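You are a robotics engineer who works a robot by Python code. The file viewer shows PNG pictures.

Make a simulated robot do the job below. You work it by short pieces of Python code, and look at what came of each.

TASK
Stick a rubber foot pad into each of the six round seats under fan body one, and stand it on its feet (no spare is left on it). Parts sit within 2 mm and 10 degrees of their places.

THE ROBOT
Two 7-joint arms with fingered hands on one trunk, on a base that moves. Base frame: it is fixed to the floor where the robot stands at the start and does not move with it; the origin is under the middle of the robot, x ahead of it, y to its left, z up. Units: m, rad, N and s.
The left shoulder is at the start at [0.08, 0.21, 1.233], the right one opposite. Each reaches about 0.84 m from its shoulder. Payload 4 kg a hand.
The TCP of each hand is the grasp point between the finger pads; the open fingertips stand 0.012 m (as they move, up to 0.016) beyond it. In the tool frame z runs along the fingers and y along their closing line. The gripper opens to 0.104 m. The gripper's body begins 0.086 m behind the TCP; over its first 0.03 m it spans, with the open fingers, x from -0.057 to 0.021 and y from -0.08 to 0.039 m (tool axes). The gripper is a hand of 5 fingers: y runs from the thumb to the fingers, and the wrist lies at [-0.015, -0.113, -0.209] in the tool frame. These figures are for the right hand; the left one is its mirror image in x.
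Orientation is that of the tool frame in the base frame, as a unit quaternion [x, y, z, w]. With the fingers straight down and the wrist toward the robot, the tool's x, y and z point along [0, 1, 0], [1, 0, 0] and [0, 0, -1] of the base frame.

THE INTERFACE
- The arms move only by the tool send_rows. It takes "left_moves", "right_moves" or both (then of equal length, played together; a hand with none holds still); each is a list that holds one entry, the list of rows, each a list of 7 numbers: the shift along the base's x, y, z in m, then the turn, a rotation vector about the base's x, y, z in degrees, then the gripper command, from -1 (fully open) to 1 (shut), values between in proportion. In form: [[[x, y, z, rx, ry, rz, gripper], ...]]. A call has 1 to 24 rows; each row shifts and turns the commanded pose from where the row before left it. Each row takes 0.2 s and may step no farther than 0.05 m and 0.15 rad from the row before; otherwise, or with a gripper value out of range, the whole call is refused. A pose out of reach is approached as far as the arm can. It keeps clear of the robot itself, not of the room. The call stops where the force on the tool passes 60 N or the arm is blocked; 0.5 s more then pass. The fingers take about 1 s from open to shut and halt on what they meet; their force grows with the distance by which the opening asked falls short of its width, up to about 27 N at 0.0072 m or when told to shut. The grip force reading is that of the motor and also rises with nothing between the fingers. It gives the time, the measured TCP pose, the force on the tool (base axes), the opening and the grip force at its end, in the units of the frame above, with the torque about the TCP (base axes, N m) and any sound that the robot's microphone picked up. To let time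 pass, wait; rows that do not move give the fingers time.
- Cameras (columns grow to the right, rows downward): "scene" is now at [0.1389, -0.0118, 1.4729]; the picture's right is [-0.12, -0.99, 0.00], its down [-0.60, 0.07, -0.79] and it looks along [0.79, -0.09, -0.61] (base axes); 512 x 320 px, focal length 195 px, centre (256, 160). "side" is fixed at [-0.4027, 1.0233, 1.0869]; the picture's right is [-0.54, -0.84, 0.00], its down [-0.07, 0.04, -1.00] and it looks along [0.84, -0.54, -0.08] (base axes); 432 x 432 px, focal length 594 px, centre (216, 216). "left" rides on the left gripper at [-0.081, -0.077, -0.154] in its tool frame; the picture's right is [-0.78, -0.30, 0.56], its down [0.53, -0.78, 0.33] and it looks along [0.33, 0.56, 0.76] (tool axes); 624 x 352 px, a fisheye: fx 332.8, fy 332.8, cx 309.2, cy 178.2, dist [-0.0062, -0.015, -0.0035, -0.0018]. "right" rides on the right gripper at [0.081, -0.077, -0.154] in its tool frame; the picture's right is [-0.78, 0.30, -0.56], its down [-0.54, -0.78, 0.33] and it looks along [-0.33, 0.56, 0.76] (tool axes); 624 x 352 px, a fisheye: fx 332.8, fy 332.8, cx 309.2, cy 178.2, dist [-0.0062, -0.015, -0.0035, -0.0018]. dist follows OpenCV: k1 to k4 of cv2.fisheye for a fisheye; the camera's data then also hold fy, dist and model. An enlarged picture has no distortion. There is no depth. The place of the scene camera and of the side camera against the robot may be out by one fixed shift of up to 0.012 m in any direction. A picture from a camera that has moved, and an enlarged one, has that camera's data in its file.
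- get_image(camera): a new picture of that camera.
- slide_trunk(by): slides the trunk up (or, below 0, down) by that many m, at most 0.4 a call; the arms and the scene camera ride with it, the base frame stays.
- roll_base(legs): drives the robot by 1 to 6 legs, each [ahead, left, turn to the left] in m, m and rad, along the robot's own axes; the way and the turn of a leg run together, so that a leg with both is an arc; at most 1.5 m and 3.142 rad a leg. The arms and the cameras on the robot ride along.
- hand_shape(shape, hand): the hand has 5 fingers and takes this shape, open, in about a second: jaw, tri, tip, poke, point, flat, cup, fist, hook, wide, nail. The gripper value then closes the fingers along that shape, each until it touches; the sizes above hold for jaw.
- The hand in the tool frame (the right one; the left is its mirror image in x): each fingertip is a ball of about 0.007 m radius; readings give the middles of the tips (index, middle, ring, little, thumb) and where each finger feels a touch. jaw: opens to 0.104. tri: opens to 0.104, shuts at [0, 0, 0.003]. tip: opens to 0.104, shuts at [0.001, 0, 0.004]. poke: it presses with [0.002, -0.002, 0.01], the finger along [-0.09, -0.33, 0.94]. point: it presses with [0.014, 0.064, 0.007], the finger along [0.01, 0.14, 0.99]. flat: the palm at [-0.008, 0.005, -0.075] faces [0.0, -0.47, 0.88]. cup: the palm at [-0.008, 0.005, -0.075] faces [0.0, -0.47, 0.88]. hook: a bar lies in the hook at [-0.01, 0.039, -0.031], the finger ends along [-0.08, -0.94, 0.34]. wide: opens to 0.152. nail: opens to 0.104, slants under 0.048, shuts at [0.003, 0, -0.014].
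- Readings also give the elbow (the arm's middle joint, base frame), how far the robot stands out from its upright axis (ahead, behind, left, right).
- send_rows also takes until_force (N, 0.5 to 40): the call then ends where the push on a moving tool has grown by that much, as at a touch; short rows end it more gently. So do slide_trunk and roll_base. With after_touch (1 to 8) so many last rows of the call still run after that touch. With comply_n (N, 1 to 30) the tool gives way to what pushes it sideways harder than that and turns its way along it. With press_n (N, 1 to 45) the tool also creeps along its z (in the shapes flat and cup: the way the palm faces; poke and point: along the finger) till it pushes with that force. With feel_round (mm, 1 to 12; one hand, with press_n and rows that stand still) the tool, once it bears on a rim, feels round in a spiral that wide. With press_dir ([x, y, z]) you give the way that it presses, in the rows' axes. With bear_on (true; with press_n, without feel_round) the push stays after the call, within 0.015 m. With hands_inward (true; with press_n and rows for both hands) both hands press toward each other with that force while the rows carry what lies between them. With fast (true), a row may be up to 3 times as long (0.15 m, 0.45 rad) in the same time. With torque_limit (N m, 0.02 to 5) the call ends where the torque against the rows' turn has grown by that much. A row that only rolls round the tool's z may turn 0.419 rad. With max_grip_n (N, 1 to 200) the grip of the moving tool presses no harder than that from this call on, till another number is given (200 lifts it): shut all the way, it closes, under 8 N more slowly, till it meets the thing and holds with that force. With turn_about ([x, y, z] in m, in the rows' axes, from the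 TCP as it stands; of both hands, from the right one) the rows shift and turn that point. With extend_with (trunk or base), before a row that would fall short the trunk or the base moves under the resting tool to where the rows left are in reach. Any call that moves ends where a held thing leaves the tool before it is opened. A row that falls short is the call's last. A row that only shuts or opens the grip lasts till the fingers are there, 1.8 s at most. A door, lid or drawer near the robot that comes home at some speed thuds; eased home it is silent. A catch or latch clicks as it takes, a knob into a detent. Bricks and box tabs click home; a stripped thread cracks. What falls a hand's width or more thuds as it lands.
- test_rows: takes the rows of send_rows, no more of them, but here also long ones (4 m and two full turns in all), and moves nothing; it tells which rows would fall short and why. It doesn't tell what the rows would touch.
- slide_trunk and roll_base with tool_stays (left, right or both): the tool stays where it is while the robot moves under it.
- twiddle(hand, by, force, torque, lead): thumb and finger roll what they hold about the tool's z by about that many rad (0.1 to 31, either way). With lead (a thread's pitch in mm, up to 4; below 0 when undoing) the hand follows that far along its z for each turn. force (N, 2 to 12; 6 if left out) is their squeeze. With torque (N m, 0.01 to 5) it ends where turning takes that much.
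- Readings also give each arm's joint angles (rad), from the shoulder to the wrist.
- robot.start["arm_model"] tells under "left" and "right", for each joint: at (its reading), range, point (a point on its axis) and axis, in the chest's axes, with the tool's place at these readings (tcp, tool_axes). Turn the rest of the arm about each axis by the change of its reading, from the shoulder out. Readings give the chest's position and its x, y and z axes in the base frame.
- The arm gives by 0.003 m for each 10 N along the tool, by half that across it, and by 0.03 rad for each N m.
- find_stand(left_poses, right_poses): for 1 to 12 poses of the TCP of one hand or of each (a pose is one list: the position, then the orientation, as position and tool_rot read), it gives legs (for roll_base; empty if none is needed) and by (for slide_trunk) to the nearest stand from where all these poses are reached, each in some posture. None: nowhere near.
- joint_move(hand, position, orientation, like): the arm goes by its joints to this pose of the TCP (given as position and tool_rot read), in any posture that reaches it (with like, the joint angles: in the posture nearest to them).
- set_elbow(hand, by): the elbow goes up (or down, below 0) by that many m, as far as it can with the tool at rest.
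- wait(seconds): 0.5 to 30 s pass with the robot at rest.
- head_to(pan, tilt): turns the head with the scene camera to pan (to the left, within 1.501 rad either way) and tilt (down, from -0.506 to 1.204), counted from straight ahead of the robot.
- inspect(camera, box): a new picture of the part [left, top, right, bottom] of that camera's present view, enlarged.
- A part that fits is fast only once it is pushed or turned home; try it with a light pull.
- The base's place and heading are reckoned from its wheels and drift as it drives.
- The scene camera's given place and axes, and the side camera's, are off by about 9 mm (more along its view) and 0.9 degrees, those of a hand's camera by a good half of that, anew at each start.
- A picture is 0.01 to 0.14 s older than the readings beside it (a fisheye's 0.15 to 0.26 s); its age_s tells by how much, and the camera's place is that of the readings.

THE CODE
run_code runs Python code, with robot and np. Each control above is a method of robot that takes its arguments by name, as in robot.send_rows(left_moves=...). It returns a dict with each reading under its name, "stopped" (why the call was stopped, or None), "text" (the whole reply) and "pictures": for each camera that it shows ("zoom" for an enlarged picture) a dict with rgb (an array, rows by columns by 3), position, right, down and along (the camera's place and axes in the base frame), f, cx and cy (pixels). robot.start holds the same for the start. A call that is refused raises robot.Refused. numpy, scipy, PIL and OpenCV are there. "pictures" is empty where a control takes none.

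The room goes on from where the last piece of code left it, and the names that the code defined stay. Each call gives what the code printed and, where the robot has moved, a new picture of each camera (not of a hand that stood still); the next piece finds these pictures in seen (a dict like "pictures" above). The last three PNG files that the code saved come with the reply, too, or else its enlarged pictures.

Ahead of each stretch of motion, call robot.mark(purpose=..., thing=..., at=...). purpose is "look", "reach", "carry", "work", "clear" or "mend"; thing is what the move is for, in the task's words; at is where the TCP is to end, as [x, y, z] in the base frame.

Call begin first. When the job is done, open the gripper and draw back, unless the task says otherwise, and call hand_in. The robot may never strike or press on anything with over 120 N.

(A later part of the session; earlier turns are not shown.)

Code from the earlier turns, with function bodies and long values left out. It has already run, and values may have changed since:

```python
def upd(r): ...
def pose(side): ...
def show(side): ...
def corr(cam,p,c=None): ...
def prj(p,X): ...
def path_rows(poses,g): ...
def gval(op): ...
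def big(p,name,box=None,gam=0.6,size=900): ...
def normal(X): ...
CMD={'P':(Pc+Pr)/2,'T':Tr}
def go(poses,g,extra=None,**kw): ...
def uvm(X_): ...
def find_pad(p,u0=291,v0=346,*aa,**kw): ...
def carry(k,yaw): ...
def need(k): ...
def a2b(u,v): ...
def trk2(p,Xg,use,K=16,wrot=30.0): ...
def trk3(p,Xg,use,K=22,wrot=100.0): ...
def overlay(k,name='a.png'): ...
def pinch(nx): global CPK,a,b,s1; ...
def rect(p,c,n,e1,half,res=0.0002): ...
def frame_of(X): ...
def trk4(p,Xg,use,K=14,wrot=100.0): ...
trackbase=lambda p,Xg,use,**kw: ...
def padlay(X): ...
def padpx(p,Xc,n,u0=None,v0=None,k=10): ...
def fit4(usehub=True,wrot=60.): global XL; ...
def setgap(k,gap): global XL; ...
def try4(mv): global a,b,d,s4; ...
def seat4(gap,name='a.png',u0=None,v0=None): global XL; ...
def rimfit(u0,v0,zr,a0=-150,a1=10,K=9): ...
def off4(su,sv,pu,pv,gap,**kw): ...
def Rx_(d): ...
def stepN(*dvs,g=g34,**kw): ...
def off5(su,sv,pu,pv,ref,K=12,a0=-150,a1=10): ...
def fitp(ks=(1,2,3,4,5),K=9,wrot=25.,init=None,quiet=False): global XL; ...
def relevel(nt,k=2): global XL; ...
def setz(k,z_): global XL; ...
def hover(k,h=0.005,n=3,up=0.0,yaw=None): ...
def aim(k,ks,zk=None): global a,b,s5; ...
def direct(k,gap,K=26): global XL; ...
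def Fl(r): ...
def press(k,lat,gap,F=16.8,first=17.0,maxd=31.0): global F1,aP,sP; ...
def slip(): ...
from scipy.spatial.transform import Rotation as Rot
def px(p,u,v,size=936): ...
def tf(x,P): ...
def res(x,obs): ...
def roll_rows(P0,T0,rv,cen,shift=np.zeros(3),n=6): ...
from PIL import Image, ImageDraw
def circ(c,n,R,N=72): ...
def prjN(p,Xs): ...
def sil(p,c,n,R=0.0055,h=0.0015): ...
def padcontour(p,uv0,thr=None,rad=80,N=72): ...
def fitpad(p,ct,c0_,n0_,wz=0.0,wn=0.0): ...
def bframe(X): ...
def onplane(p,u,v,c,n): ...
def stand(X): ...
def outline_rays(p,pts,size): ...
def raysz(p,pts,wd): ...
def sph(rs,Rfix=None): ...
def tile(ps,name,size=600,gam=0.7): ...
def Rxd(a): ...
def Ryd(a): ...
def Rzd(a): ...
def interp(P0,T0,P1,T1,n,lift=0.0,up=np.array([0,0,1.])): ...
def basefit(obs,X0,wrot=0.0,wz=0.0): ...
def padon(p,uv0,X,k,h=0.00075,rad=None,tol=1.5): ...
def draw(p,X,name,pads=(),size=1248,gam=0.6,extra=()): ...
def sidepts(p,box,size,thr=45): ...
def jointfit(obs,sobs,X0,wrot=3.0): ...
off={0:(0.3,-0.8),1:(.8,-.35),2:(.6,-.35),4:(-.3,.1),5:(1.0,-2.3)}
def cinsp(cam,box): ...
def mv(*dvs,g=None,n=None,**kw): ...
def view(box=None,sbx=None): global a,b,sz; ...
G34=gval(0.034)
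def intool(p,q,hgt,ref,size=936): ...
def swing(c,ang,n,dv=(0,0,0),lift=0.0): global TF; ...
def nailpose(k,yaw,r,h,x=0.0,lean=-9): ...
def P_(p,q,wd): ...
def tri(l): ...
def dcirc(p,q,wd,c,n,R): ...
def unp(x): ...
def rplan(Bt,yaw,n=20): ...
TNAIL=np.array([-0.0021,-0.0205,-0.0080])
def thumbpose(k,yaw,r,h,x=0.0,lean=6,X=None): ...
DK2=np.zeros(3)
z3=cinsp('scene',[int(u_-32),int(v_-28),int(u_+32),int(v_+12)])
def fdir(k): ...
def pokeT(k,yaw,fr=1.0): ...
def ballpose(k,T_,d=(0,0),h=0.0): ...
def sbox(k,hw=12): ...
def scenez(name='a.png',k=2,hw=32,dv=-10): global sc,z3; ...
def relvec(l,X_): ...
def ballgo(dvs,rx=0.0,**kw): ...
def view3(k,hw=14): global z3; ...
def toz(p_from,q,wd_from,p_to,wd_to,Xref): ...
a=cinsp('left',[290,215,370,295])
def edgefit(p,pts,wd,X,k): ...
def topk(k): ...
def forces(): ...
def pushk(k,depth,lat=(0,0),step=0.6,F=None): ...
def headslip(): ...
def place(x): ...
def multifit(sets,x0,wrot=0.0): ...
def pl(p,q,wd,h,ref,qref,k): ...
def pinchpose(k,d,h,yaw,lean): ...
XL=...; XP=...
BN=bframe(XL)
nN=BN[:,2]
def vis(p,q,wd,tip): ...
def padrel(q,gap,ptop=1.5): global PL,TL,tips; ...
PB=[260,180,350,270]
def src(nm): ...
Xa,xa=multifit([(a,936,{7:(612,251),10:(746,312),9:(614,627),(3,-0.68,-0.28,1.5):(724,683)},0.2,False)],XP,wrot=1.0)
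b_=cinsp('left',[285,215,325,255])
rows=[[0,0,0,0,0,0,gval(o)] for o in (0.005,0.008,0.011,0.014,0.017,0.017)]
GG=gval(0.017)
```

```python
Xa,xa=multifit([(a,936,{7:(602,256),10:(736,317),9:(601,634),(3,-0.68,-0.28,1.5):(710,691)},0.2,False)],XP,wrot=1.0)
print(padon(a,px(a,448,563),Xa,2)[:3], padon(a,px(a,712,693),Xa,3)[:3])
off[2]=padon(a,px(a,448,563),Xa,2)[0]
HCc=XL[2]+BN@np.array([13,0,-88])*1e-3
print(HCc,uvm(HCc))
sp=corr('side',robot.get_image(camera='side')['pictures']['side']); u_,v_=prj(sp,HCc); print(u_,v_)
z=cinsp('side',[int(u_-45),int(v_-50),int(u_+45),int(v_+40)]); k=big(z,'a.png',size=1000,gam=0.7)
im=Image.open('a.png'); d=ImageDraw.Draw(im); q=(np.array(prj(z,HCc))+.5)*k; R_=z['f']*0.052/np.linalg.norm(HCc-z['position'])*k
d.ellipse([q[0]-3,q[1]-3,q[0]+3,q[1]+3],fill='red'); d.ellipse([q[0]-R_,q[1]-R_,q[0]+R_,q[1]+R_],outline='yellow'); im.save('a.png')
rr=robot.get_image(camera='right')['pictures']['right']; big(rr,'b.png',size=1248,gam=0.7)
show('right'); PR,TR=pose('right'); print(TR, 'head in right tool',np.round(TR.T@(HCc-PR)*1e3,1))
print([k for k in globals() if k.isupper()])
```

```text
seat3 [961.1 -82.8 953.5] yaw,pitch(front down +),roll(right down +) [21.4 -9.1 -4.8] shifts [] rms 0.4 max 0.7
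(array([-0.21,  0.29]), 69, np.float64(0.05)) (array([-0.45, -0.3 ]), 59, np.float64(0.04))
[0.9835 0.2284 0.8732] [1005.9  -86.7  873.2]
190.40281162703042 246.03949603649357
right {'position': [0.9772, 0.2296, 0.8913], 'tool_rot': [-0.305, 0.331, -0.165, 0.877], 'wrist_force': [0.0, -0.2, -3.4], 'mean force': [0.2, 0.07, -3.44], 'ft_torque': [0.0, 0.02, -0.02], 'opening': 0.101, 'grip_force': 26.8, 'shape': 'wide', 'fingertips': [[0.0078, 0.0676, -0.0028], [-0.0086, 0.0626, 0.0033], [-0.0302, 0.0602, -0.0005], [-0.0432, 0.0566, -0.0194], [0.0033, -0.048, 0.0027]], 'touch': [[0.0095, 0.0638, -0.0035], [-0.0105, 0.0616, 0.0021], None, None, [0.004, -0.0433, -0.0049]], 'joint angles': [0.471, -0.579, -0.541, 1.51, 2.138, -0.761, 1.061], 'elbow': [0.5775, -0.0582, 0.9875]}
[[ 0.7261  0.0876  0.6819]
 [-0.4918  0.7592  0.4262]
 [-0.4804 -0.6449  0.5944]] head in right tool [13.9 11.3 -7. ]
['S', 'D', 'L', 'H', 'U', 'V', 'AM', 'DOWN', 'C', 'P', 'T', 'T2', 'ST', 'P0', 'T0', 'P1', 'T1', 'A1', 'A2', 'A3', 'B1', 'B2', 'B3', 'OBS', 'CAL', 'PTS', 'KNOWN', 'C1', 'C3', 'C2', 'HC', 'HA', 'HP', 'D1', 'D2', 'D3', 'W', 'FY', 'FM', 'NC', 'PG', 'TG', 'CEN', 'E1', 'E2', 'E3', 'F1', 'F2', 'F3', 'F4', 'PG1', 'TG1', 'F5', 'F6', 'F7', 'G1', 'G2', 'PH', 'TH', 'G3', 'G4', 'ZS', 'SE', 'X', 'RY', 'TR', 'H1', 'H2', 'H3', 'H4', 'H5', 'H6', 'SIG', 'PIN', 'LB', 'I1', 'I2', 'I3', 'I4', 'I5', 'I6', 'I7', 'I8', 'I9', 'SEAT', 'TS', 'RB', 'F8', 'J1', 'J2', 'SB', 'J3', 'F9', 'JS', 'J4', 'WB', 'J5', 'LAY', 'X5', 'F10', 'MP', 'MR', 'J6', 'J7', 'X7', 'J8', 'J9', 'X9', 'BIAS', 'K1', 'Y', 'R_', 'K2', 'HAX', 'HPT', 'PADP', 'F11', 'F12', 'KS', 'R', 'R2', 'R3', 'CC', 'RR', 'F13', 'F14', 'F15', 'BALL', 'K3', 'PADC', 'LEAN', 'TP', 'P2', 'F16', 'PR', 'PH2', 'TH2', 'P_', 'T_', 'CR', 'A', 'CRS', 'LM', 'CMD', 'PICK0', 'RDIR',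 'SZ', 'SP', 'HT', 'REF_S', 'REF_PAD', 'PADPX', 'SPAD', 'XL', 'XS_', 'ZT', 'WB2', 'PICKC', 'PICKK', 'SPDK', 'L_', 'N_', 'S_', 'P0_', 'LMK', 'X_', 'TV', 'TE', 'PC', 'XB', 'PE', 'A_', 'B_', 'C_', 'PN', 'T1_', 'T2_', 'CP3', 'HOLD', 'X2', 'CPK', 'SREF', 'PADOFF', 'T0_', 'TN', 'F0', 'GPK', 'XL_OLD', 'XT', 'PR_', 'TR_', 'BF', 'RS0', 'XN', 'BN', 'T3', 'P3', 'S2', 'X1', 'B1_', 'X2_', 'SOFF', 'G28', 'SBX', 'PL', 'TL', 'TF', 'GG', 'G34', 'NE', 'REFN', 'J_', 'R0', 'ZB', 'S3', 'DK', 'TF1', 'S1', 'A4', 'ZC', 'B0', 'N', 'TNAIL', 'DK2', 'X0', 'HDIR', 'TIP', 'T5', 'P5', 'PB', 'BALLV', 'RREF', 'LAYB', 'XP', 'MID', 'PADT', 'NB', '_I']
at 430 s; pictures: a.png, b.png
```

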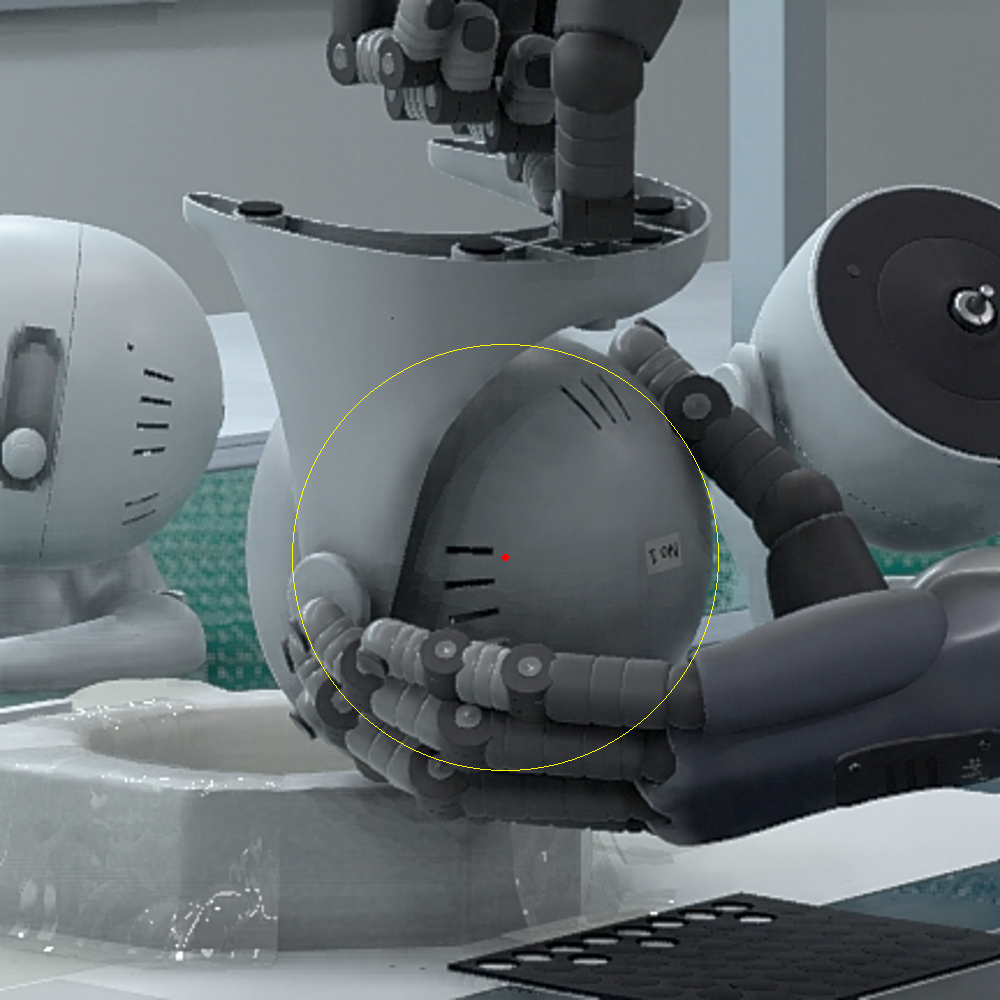

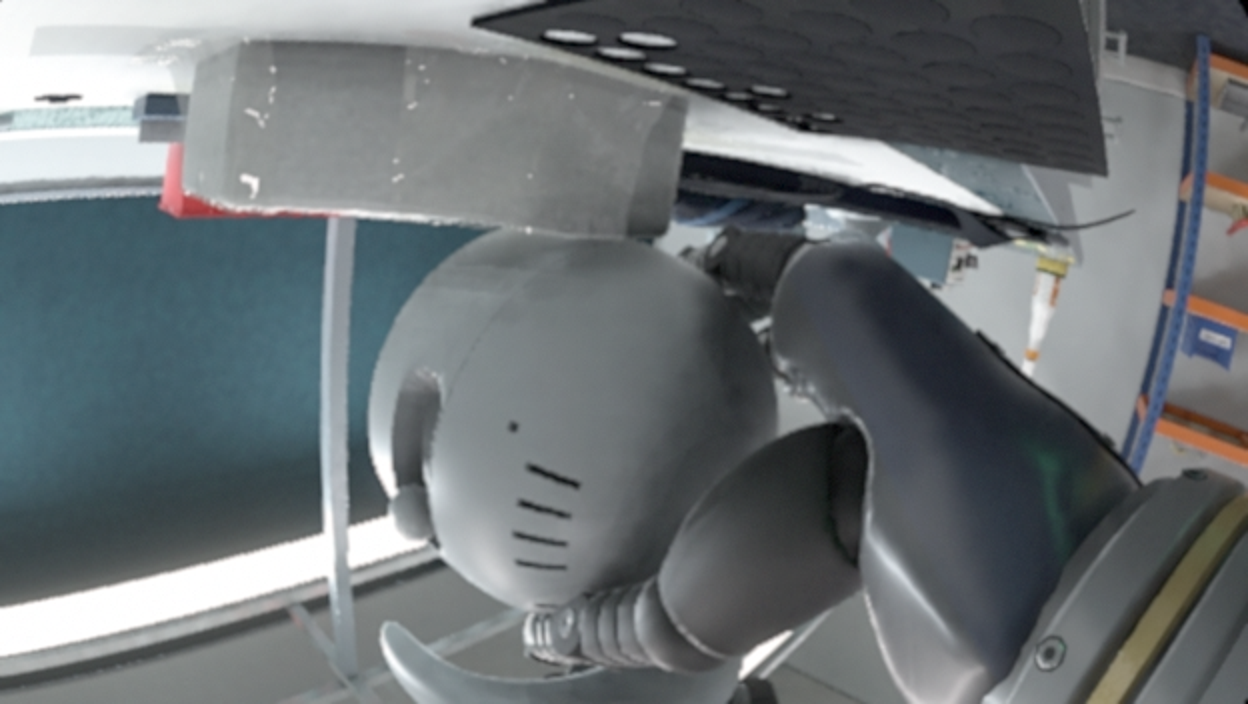

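```python
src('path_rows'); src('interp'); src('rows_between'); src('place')
XP=np.array([960.8,-82.5,954.6,21.45,-8.9,-4.9]); XL=place(XP); BN=bframe(XL); nN=normal(XL)
piv=XL[2]+BN@np.array([18,0,-88])*1e-3
ax=np.cross(nN,[0,0,1.]); ang=np.arcsin(np.linalg.norm(ax)); ax/=np.linalg.norm(ax); print(np.degrees(ang),ax)
Rl=Rot.from_rotvec(ax*ang).as_matrix()
XNEW=(XL-piv)@Rl.T+piv+[0,0,0.003]
print(uvm(XNEW[3]),uvm(XNEW[5]))
PR,TR=pose('right')
s=np.r_[np.zeros(4),0.5-0.5*np.cos(np.linspace(0,np.pi,19)[1:]),1,1]
lz=np.r_[0,0,0.15,0.4,0.7,0.9,np.ones(18)]*0.003
rp=[(piv+Rot.from_rotvec(ax*ang*si).as_matrix()@(PR-piv)+[0,0,li],Rot.from_rotvec(ax*ang*si).as_matrix()@TR) for si,li in zip(s,lz)]
rrows=path_rows([(PR,TR)]+rp,1)
Pt,Tt,TFn=thumbpose(5,-35,14,16,X=XNEW)
P0_=CMD['P']; T0_=CMD['T']
lp=[]
for i in range(24):
    up=[0.001,0.004,0.009,0.015,0.021,0.026][i] if i<6 else 0.028
    t=0 if i<4 else min(1,0.5-0.5*np.cos(np.pi*min(1,(i-3)/19)))
    Pm=(1-t)*(P0_+[0,0,up])+t*Pt+np.array([0,0,0.012*np.sin(np.pi*t)])
    Tm=Rot.from_rotvec(Rot.from_matrix(Tt@T0_.T).as_rotvec()*t).as_matrix()@T0_
    lp.append((Pm,Tm))
lrows=path_rows([(P0_,T0_)]+lp,G34)
for i in range(4): lrows[i][6]=GG
print(len(lrows),len(rrows)); print(np.round(Pt,4),np.round(P0_,4), DK2,TNAIL)
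print(robot.test_rows(left_moves=[lrows],right_moves=[rrows])['text'])
```

```text
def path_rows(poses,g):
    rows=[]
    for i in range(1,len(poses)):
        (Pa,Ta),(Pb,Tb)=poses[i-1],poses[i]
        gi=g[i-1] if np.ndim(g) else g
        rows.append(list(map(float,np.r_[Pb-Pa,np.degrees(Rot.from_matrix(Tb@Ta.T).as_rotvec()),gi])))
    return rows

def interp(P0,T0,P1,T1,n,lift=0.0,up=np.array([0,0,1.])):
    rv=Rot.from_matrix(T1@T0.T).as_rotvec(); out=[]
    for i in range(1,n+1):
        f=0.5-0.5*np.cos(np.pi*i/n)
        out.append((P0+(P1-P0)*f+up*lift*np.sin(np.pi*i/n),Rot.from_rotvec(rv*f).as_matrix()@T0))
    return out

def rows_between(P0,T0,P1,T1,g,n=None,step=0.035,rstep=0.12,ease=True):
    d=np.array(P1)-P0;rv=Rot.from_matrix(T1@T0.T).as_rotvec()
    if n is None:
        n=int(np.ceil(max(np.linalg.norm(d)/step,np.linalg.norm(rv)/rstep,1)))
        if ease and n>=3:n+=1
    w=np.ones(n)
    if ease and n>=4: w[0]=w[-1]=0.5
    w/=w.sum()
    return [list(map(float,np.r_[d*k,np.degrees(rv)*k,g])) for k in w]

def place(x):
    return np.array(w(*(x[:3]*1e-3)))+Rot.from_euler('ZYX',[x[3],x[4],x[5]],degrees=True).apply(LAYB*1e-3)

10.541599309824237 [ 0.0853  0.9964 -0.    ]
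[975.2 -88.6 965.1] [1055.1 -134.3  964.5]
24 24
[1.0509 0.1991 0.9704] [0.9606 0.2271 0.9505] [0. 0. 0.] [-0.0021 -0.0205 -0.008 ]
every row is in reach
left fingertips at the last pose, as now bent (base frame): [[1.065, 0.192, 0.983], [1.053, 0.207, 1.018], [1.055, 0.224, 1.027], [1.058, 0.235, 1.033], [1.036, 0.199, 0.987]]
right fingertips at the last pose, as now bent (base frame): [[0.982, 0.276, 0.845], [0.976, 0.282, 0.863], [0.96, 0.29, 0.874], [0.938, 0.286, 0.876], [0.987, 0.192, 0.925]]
at 430 s; pictures: scene, side
```

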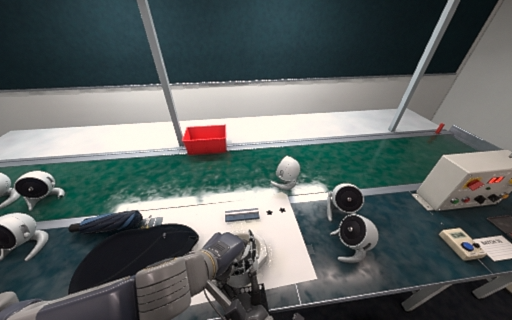

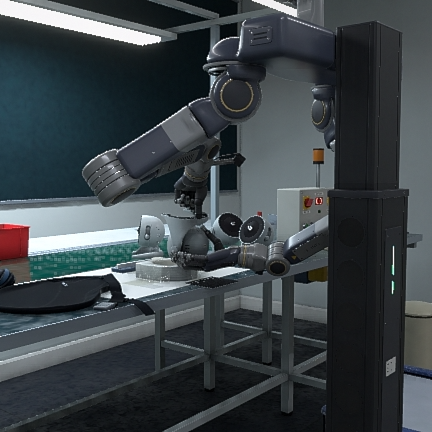

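```python
robot.mark(purpose='mend',thing='rubber foot pad',at=list(map(float,Pt)))
r=upd(robot.send_rows(left_moves=[lrows],right_moves=[rrows]))
CMD['P'],CMD['T']=Pt,Tt; GG=G34
XL=XNEW.copy(); BN=bframe(XL); nN=normal(XL); XP=np.r_[uvm(XL[3]),21.45,0,0]; TF=TFn
upd(robot.wait(seconds=0.5)); forces(); headslip()
sp=corr('side',robot.get_image(camera='side')['pictures']['side']); u_,v_=prj(sp,XL[2]+BN@[0.02,0,0])
zs=cinsp('side',[int(u_-30),int(v_-20),int(u_+30),int(v_+20)]); draw(zs,XL,'c.png',size=1200)
a=cinsp('left',[240,160,400,320]); draw(a,XL,'a.png',size=1000)
scenez('b.png')
```

```text
left F (fwd,left,up) [-0.1  0.2  0.3]  right F [ 0.7 -0.5 -3. ] tip [-0.002, 0.0242, -0.0136] touch None R open 0.1015
head in right picture moved px [-14  -9] 0.89 (about 4.5 px a mm)
at 435 s; pictures: scene, right, left, side, c.png, a.png, b.png
```

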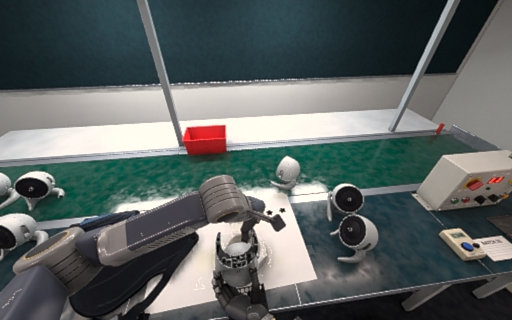

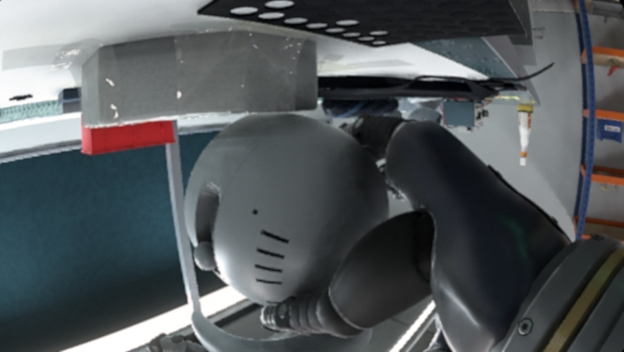

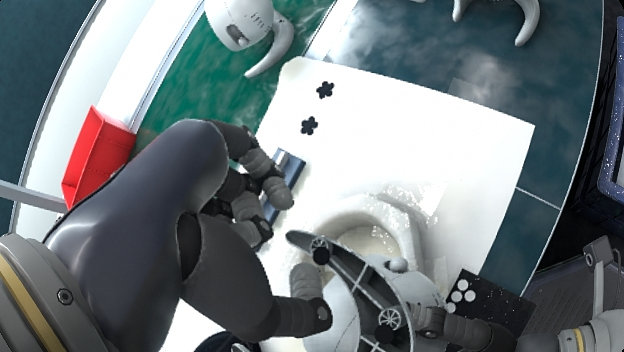

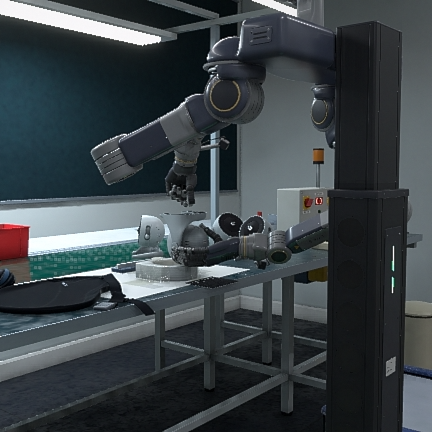

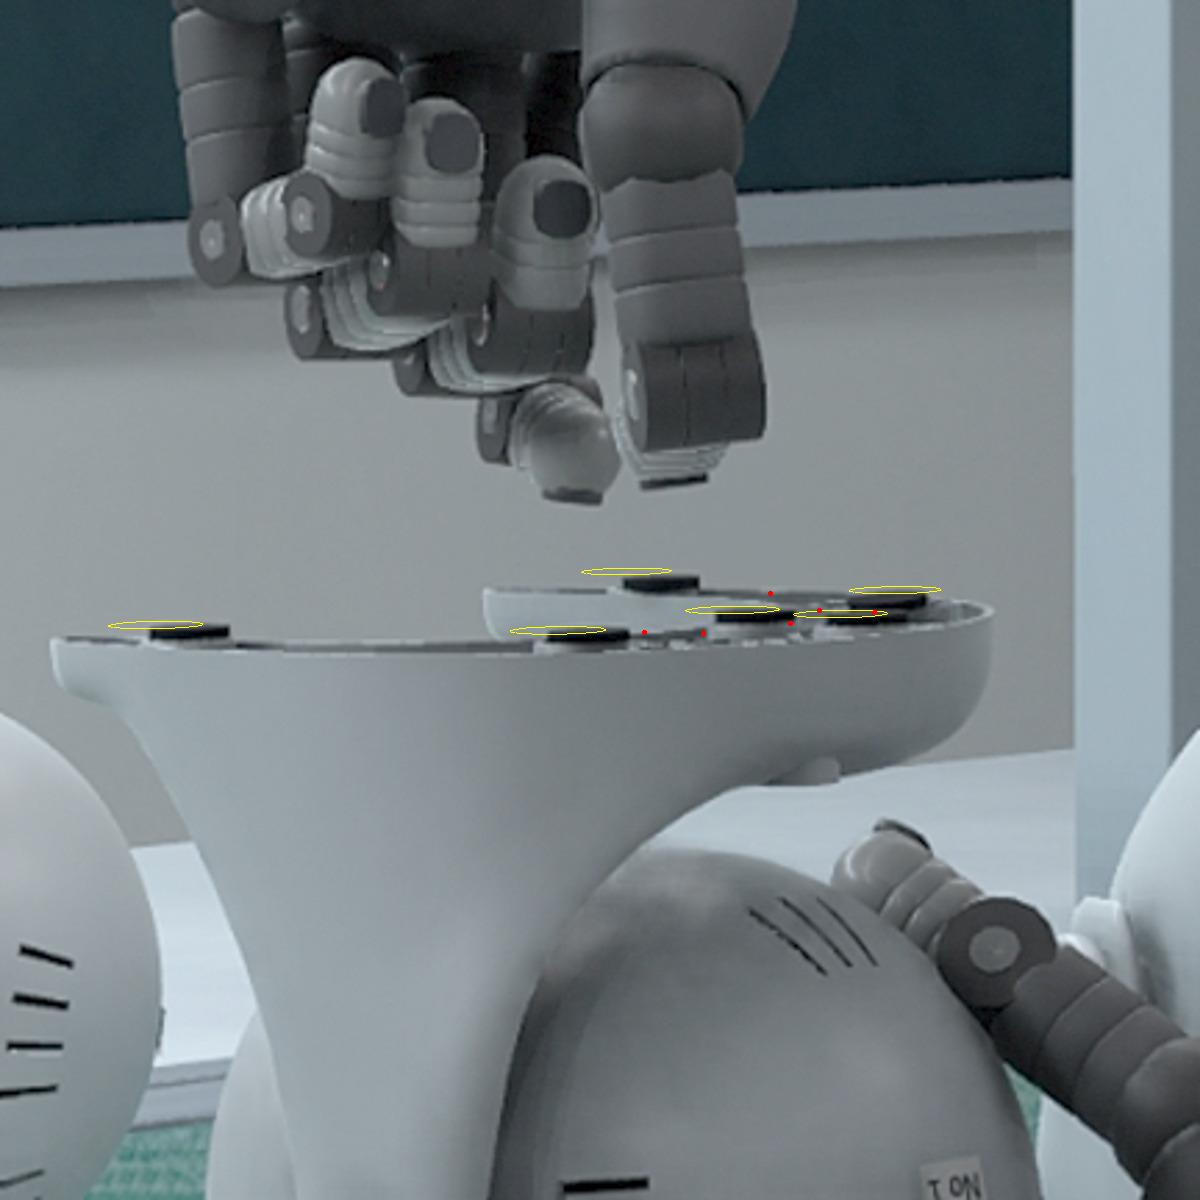

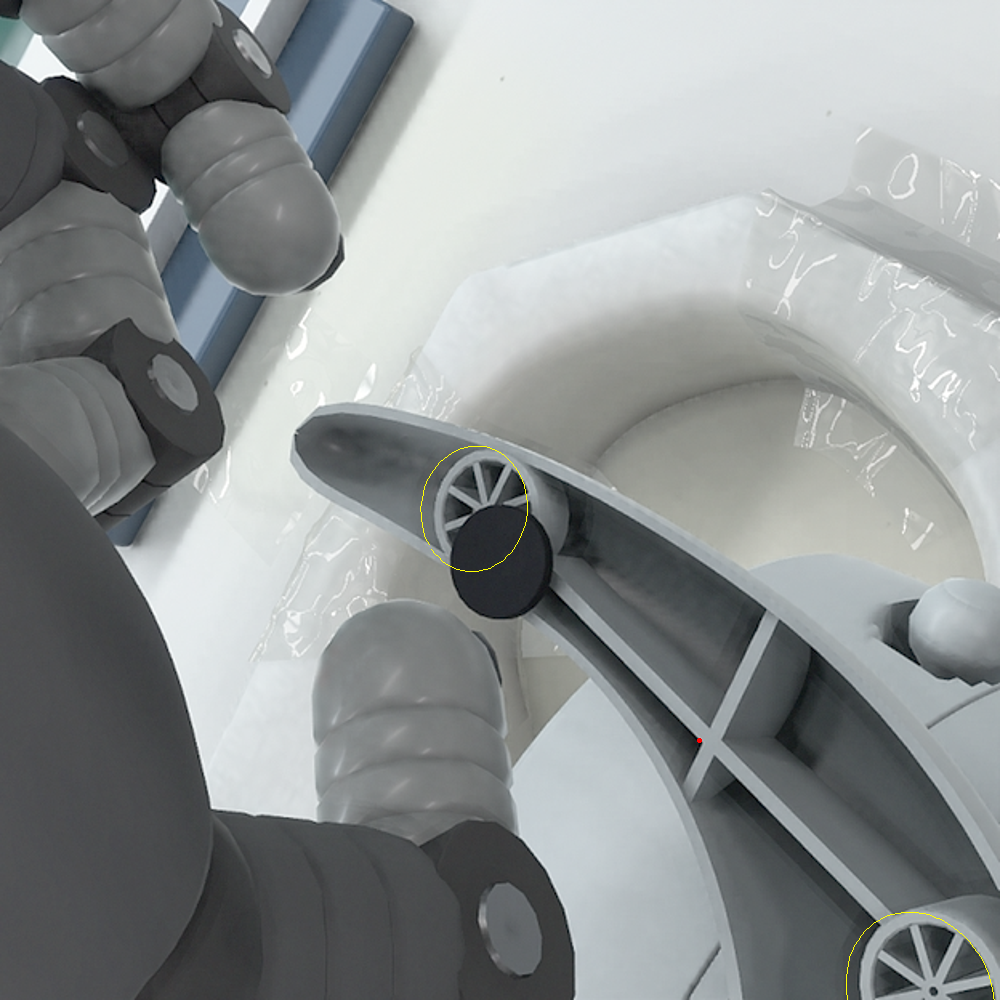

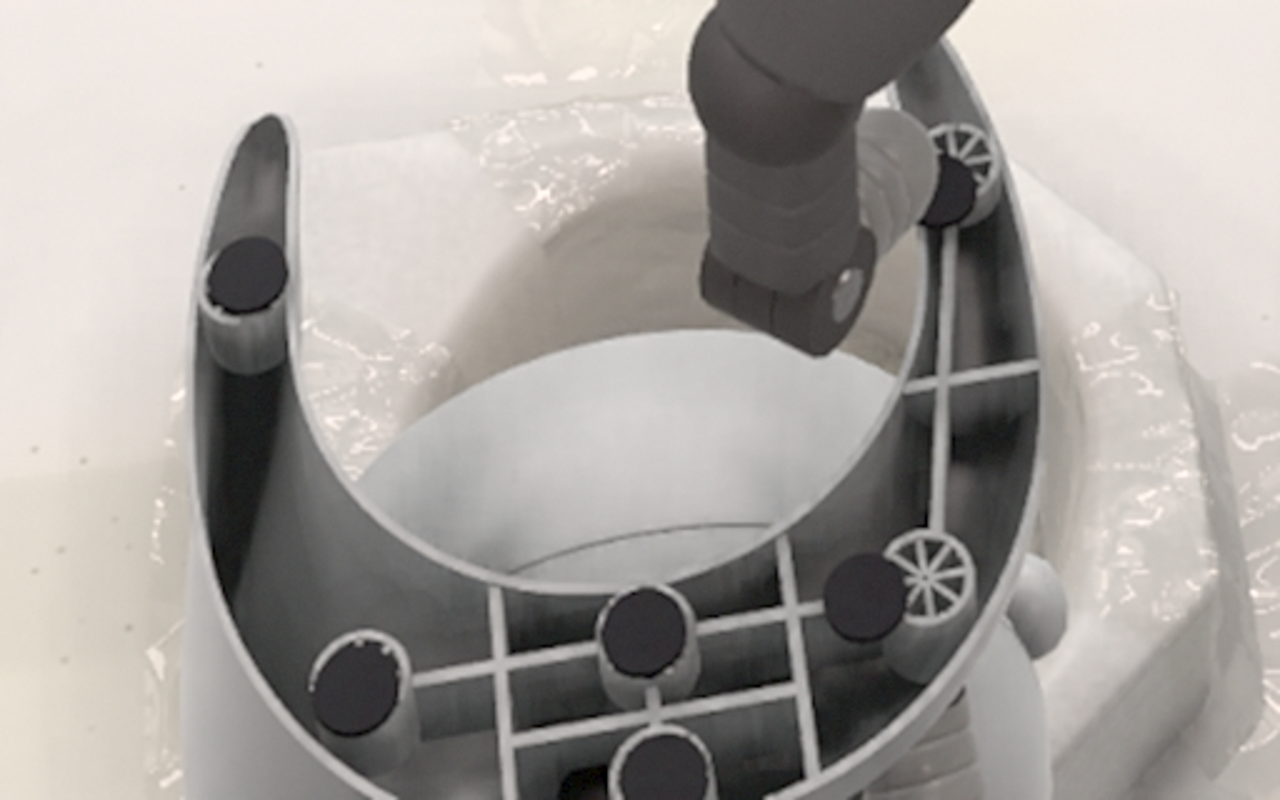

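```python
Xn,xn=multifit([(a,1000,{5:(486,514),8:(711,744),4:(933,991)},0.3,False),
 (z3,1280,{5:(958,162),8:(943,381),4:(927,578),7:(791,612),6:(502,663),10:(801,689),9:(655,717),11:(507,743),1:(360,676),(2,-0.2,0.3,1.5):(644,629)},0.4,True),
 (zs,1200,{(0,0.3,-0.8,0.75):(189,631),(2,-0.2,0.3,0.75):(753,616),(3,-0.5,-0.3,0.75):(865,618),(1,-1.6,0.4,0.75):(587,636),(5,-4.5,3.2,0.75):(661,583)},0.3,True)],XP)
rz=cinsp('right',[220,80,360,150]); big(rz,'b.png',size=1120,gam=0.7)
draw(a,Xn,'a.png',size=1000)
```

```text
seat3 [975.1 -88.2 963.1] yaw,pitch(front down +),roll(right down +) [20.8  0.8  0. ] shifts [-1.6  2.3  3.2 -0.6] rms 0.81 max 3.4
at 435 s; pictures: b.png, a.png
```

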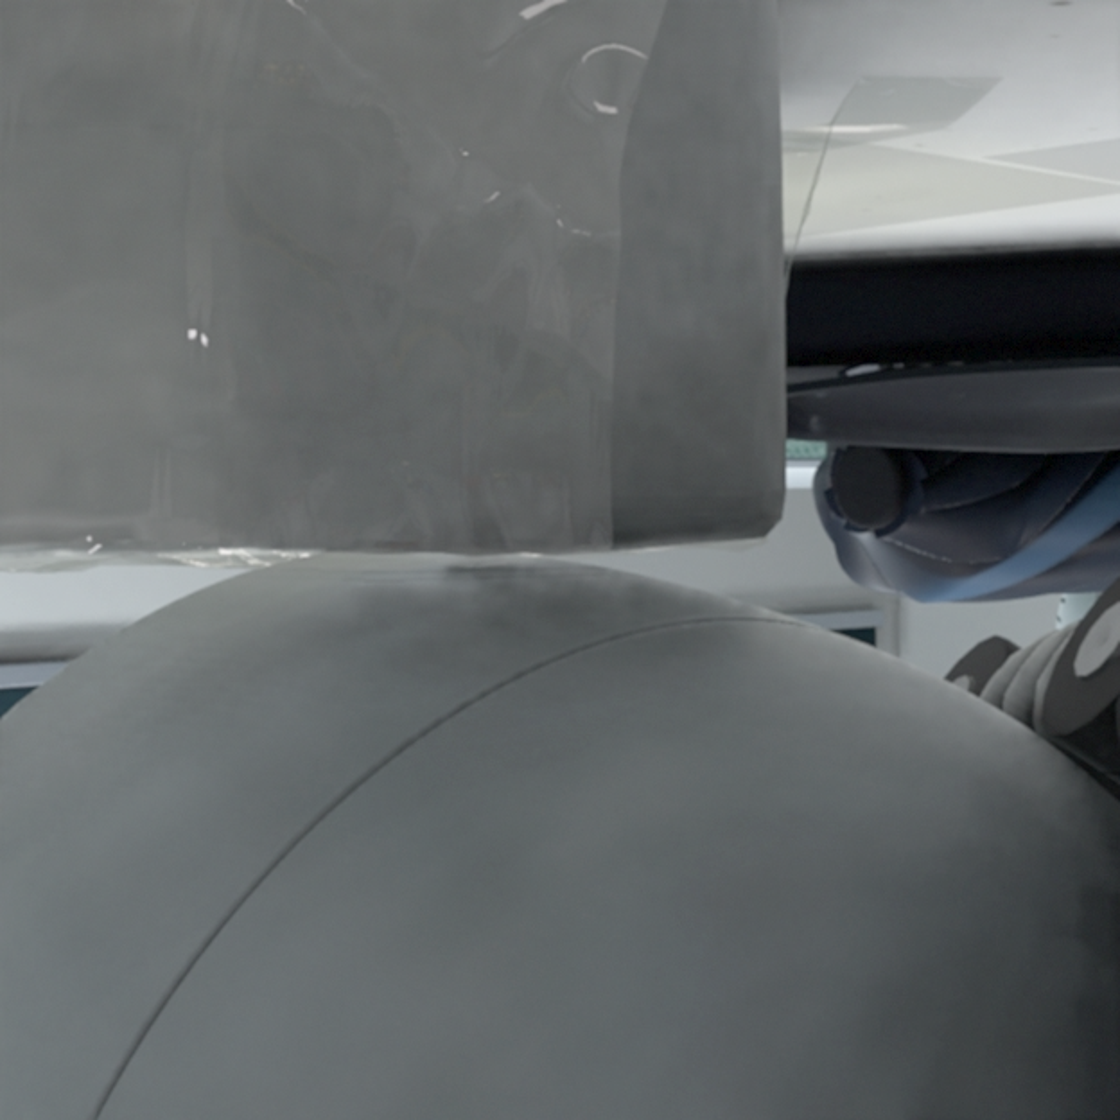

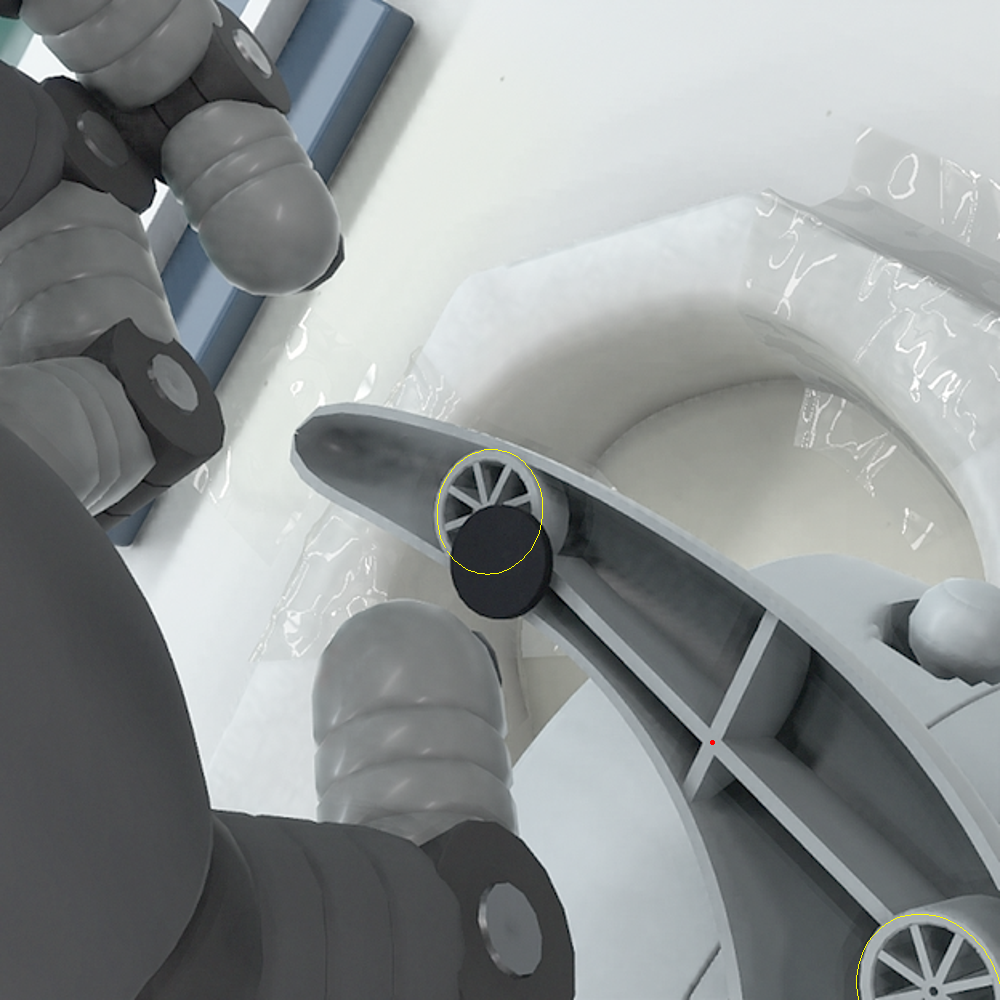

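```python
XL=Xn.copy(); XP=xn.copy(); BN=bframe(XL); nN=normal(XL)
Xa,xa=multifit([(a,1000,{5:(486,514),8:(711,744),4:(933,991)},0.3,False)],XP,wrot=3)
o5=padon(a,px(a,500,561,1000),Xa,5); print(o5[:3])
d5=o5[0]-((Xa[5]-onplane(a,*px(a,486,514,1000),Xa[5],nN))@BN*1e3)[:2]*-1; print(d5, np.degrees(np.arctan2(-d5[1],-d5[0])))
off[5]=d5
yaw5=float(np.degrees(np.arctan2(-d5[1],-d5[0])))
Pt,Tt,TF=thumbpose(5,yaw5,np.linalg.norm(d5)+5.5+3.0,3.0)
print(np.round((Pt-pose('left')[0])@TF*1e3,1))
robot.mark(purpose='mend',thing='rubber foot pad',at=list(map(float,Pt)))
go(interp(CMD['P'],CMD['T'],Pt,Tt,7),GG,until_force=0.8)
SBX=sbox(5); TB=[270,225,350,305]
view(box=TB)
```

```text
seat3 [974.8 -88.5 963.1] yaw,pitch(front down +),roll(right down +) [21.1  0.7  0. ] shifts [] rms 0.61 max 1.1
(array([-4.23,  3.25]), 63, np.float64(0.1))
[-4.3052  3.0576] -35.38290752358592
[-0.4  1.3 15.4]
[1.0504, 0.1981, 0.9548] F [-0.03, 0.0, -0.02] op 0.0342 touch None cmd err [-0.7 -0.2 -0.1]
at 437 s; pictures: scene, left, side, a.png, c.png
```

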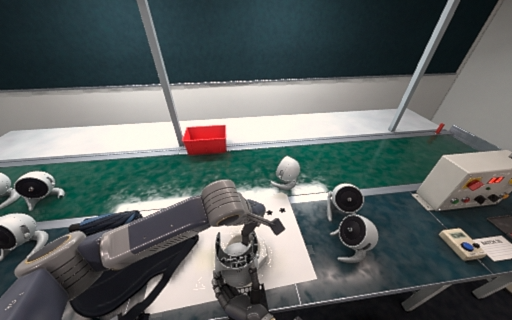

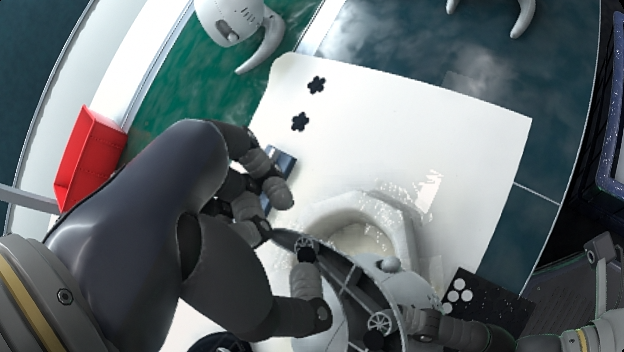

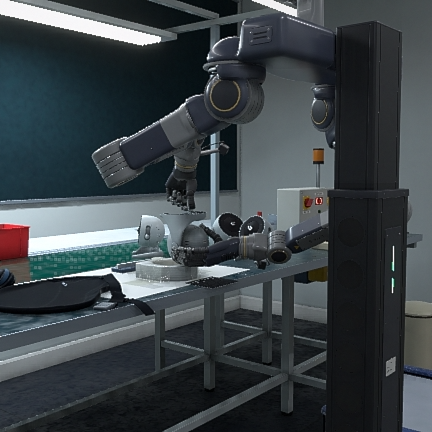

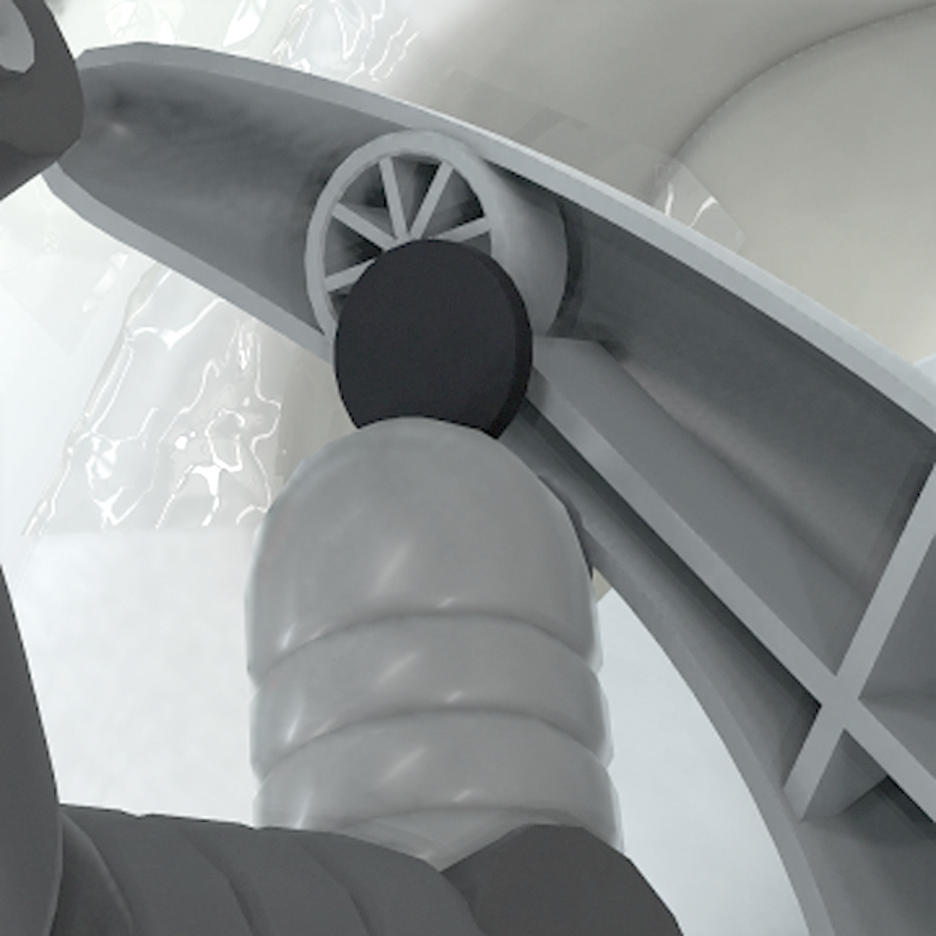

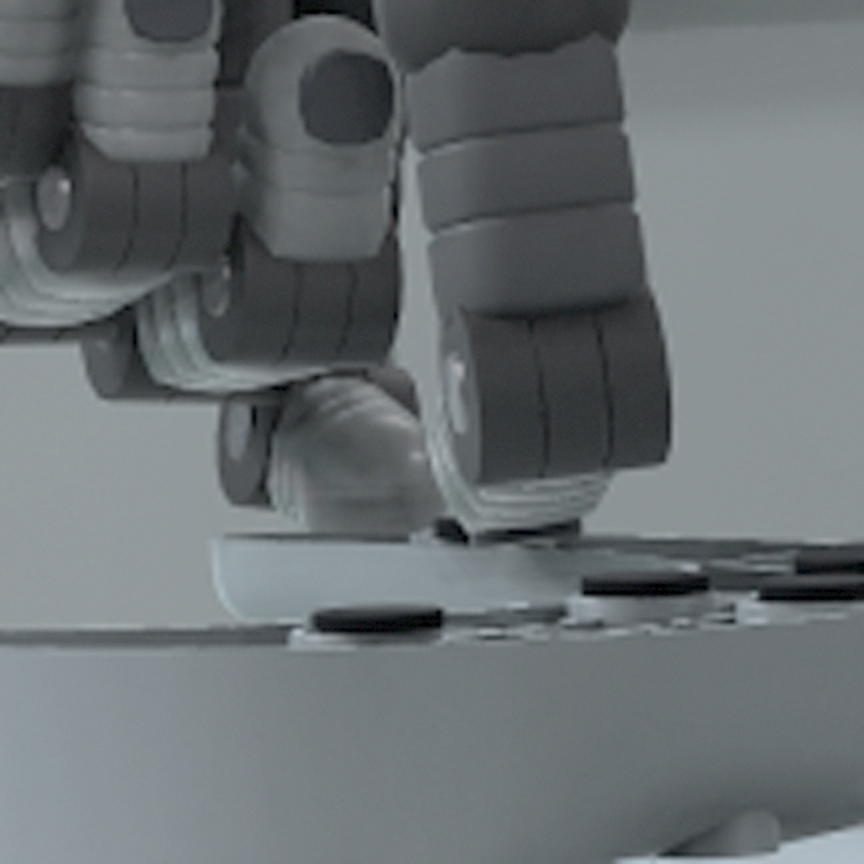

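```python
u_,v_=prj(sp,XL[5]); print(u_,v_,SBX)
z=cinsp('side',[int(u_-8),int(v_-8),int(u_+12),int(v_+6)]); big(z,'c.png',size=1200,box=(int(0.25*z['rgb'].shape[1]),int(0.35*z['rgb'].shape[1]),int(0.8*z['rgb'].shape[1]),int(0.7*z['rgb'].shape[1])),gam=0.7); print(z['rgb'].shape,z['f'])
```

```text
188.4038744079236 211.45949494193084 [176, 196, 200, 220]
(432, 432, 3) 9495.3
at 437 s; pictures: c.png
```

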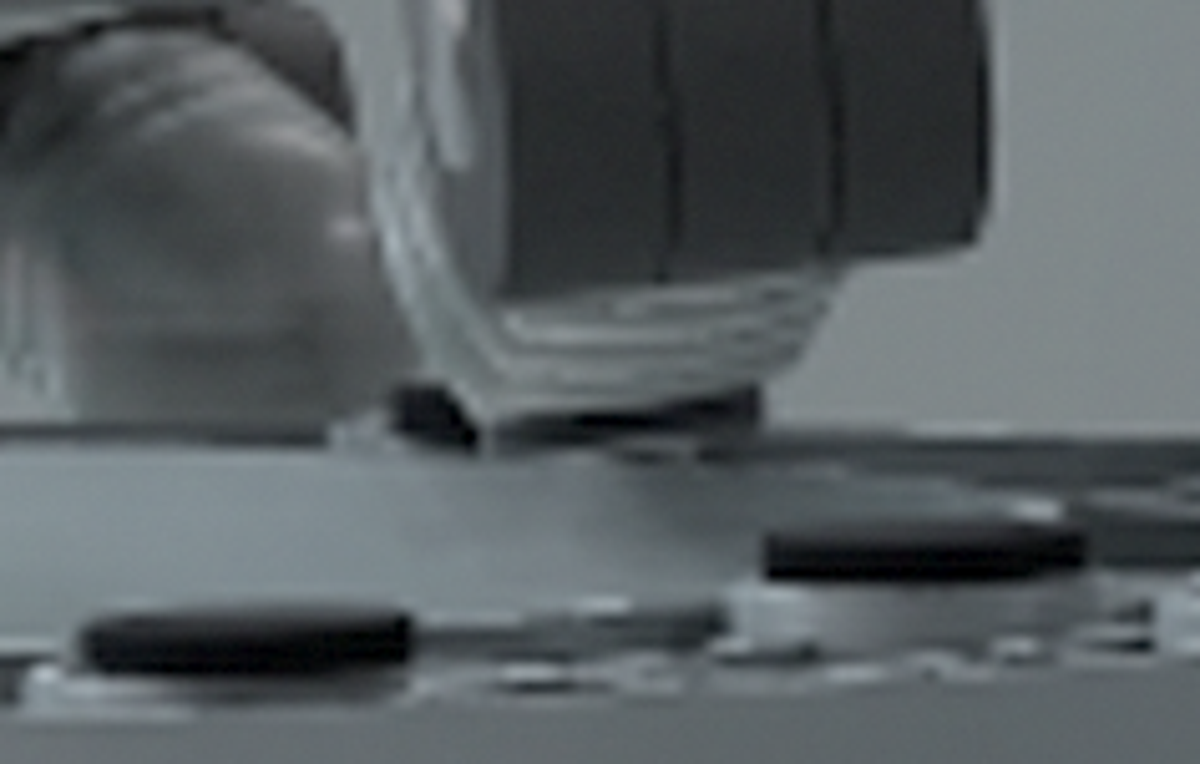

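```python
def chk5():
    global Xa
    view(box=TB)
    u_,v_=prj(sp,XL[5]); z=cinsp('side',[int(u_-8),int(v_-8),int(u_+12),int(v_+6)]); big(z,'c.png',size=1000,box=(108,151,346,302),gam=0.7)
mv(*[(0,0.5,0)]*9,(0,0,0),until_force=0.6)
chk5()
```

```text
[1.0551, 0.1981, 0.955] F [0.03, -0.01, 0.15] op 0.0342 touch None cmd err [ 0.5 -0.1 -0.3]
at 440 s; pictures: scene, left, side, a.png, c.png
```

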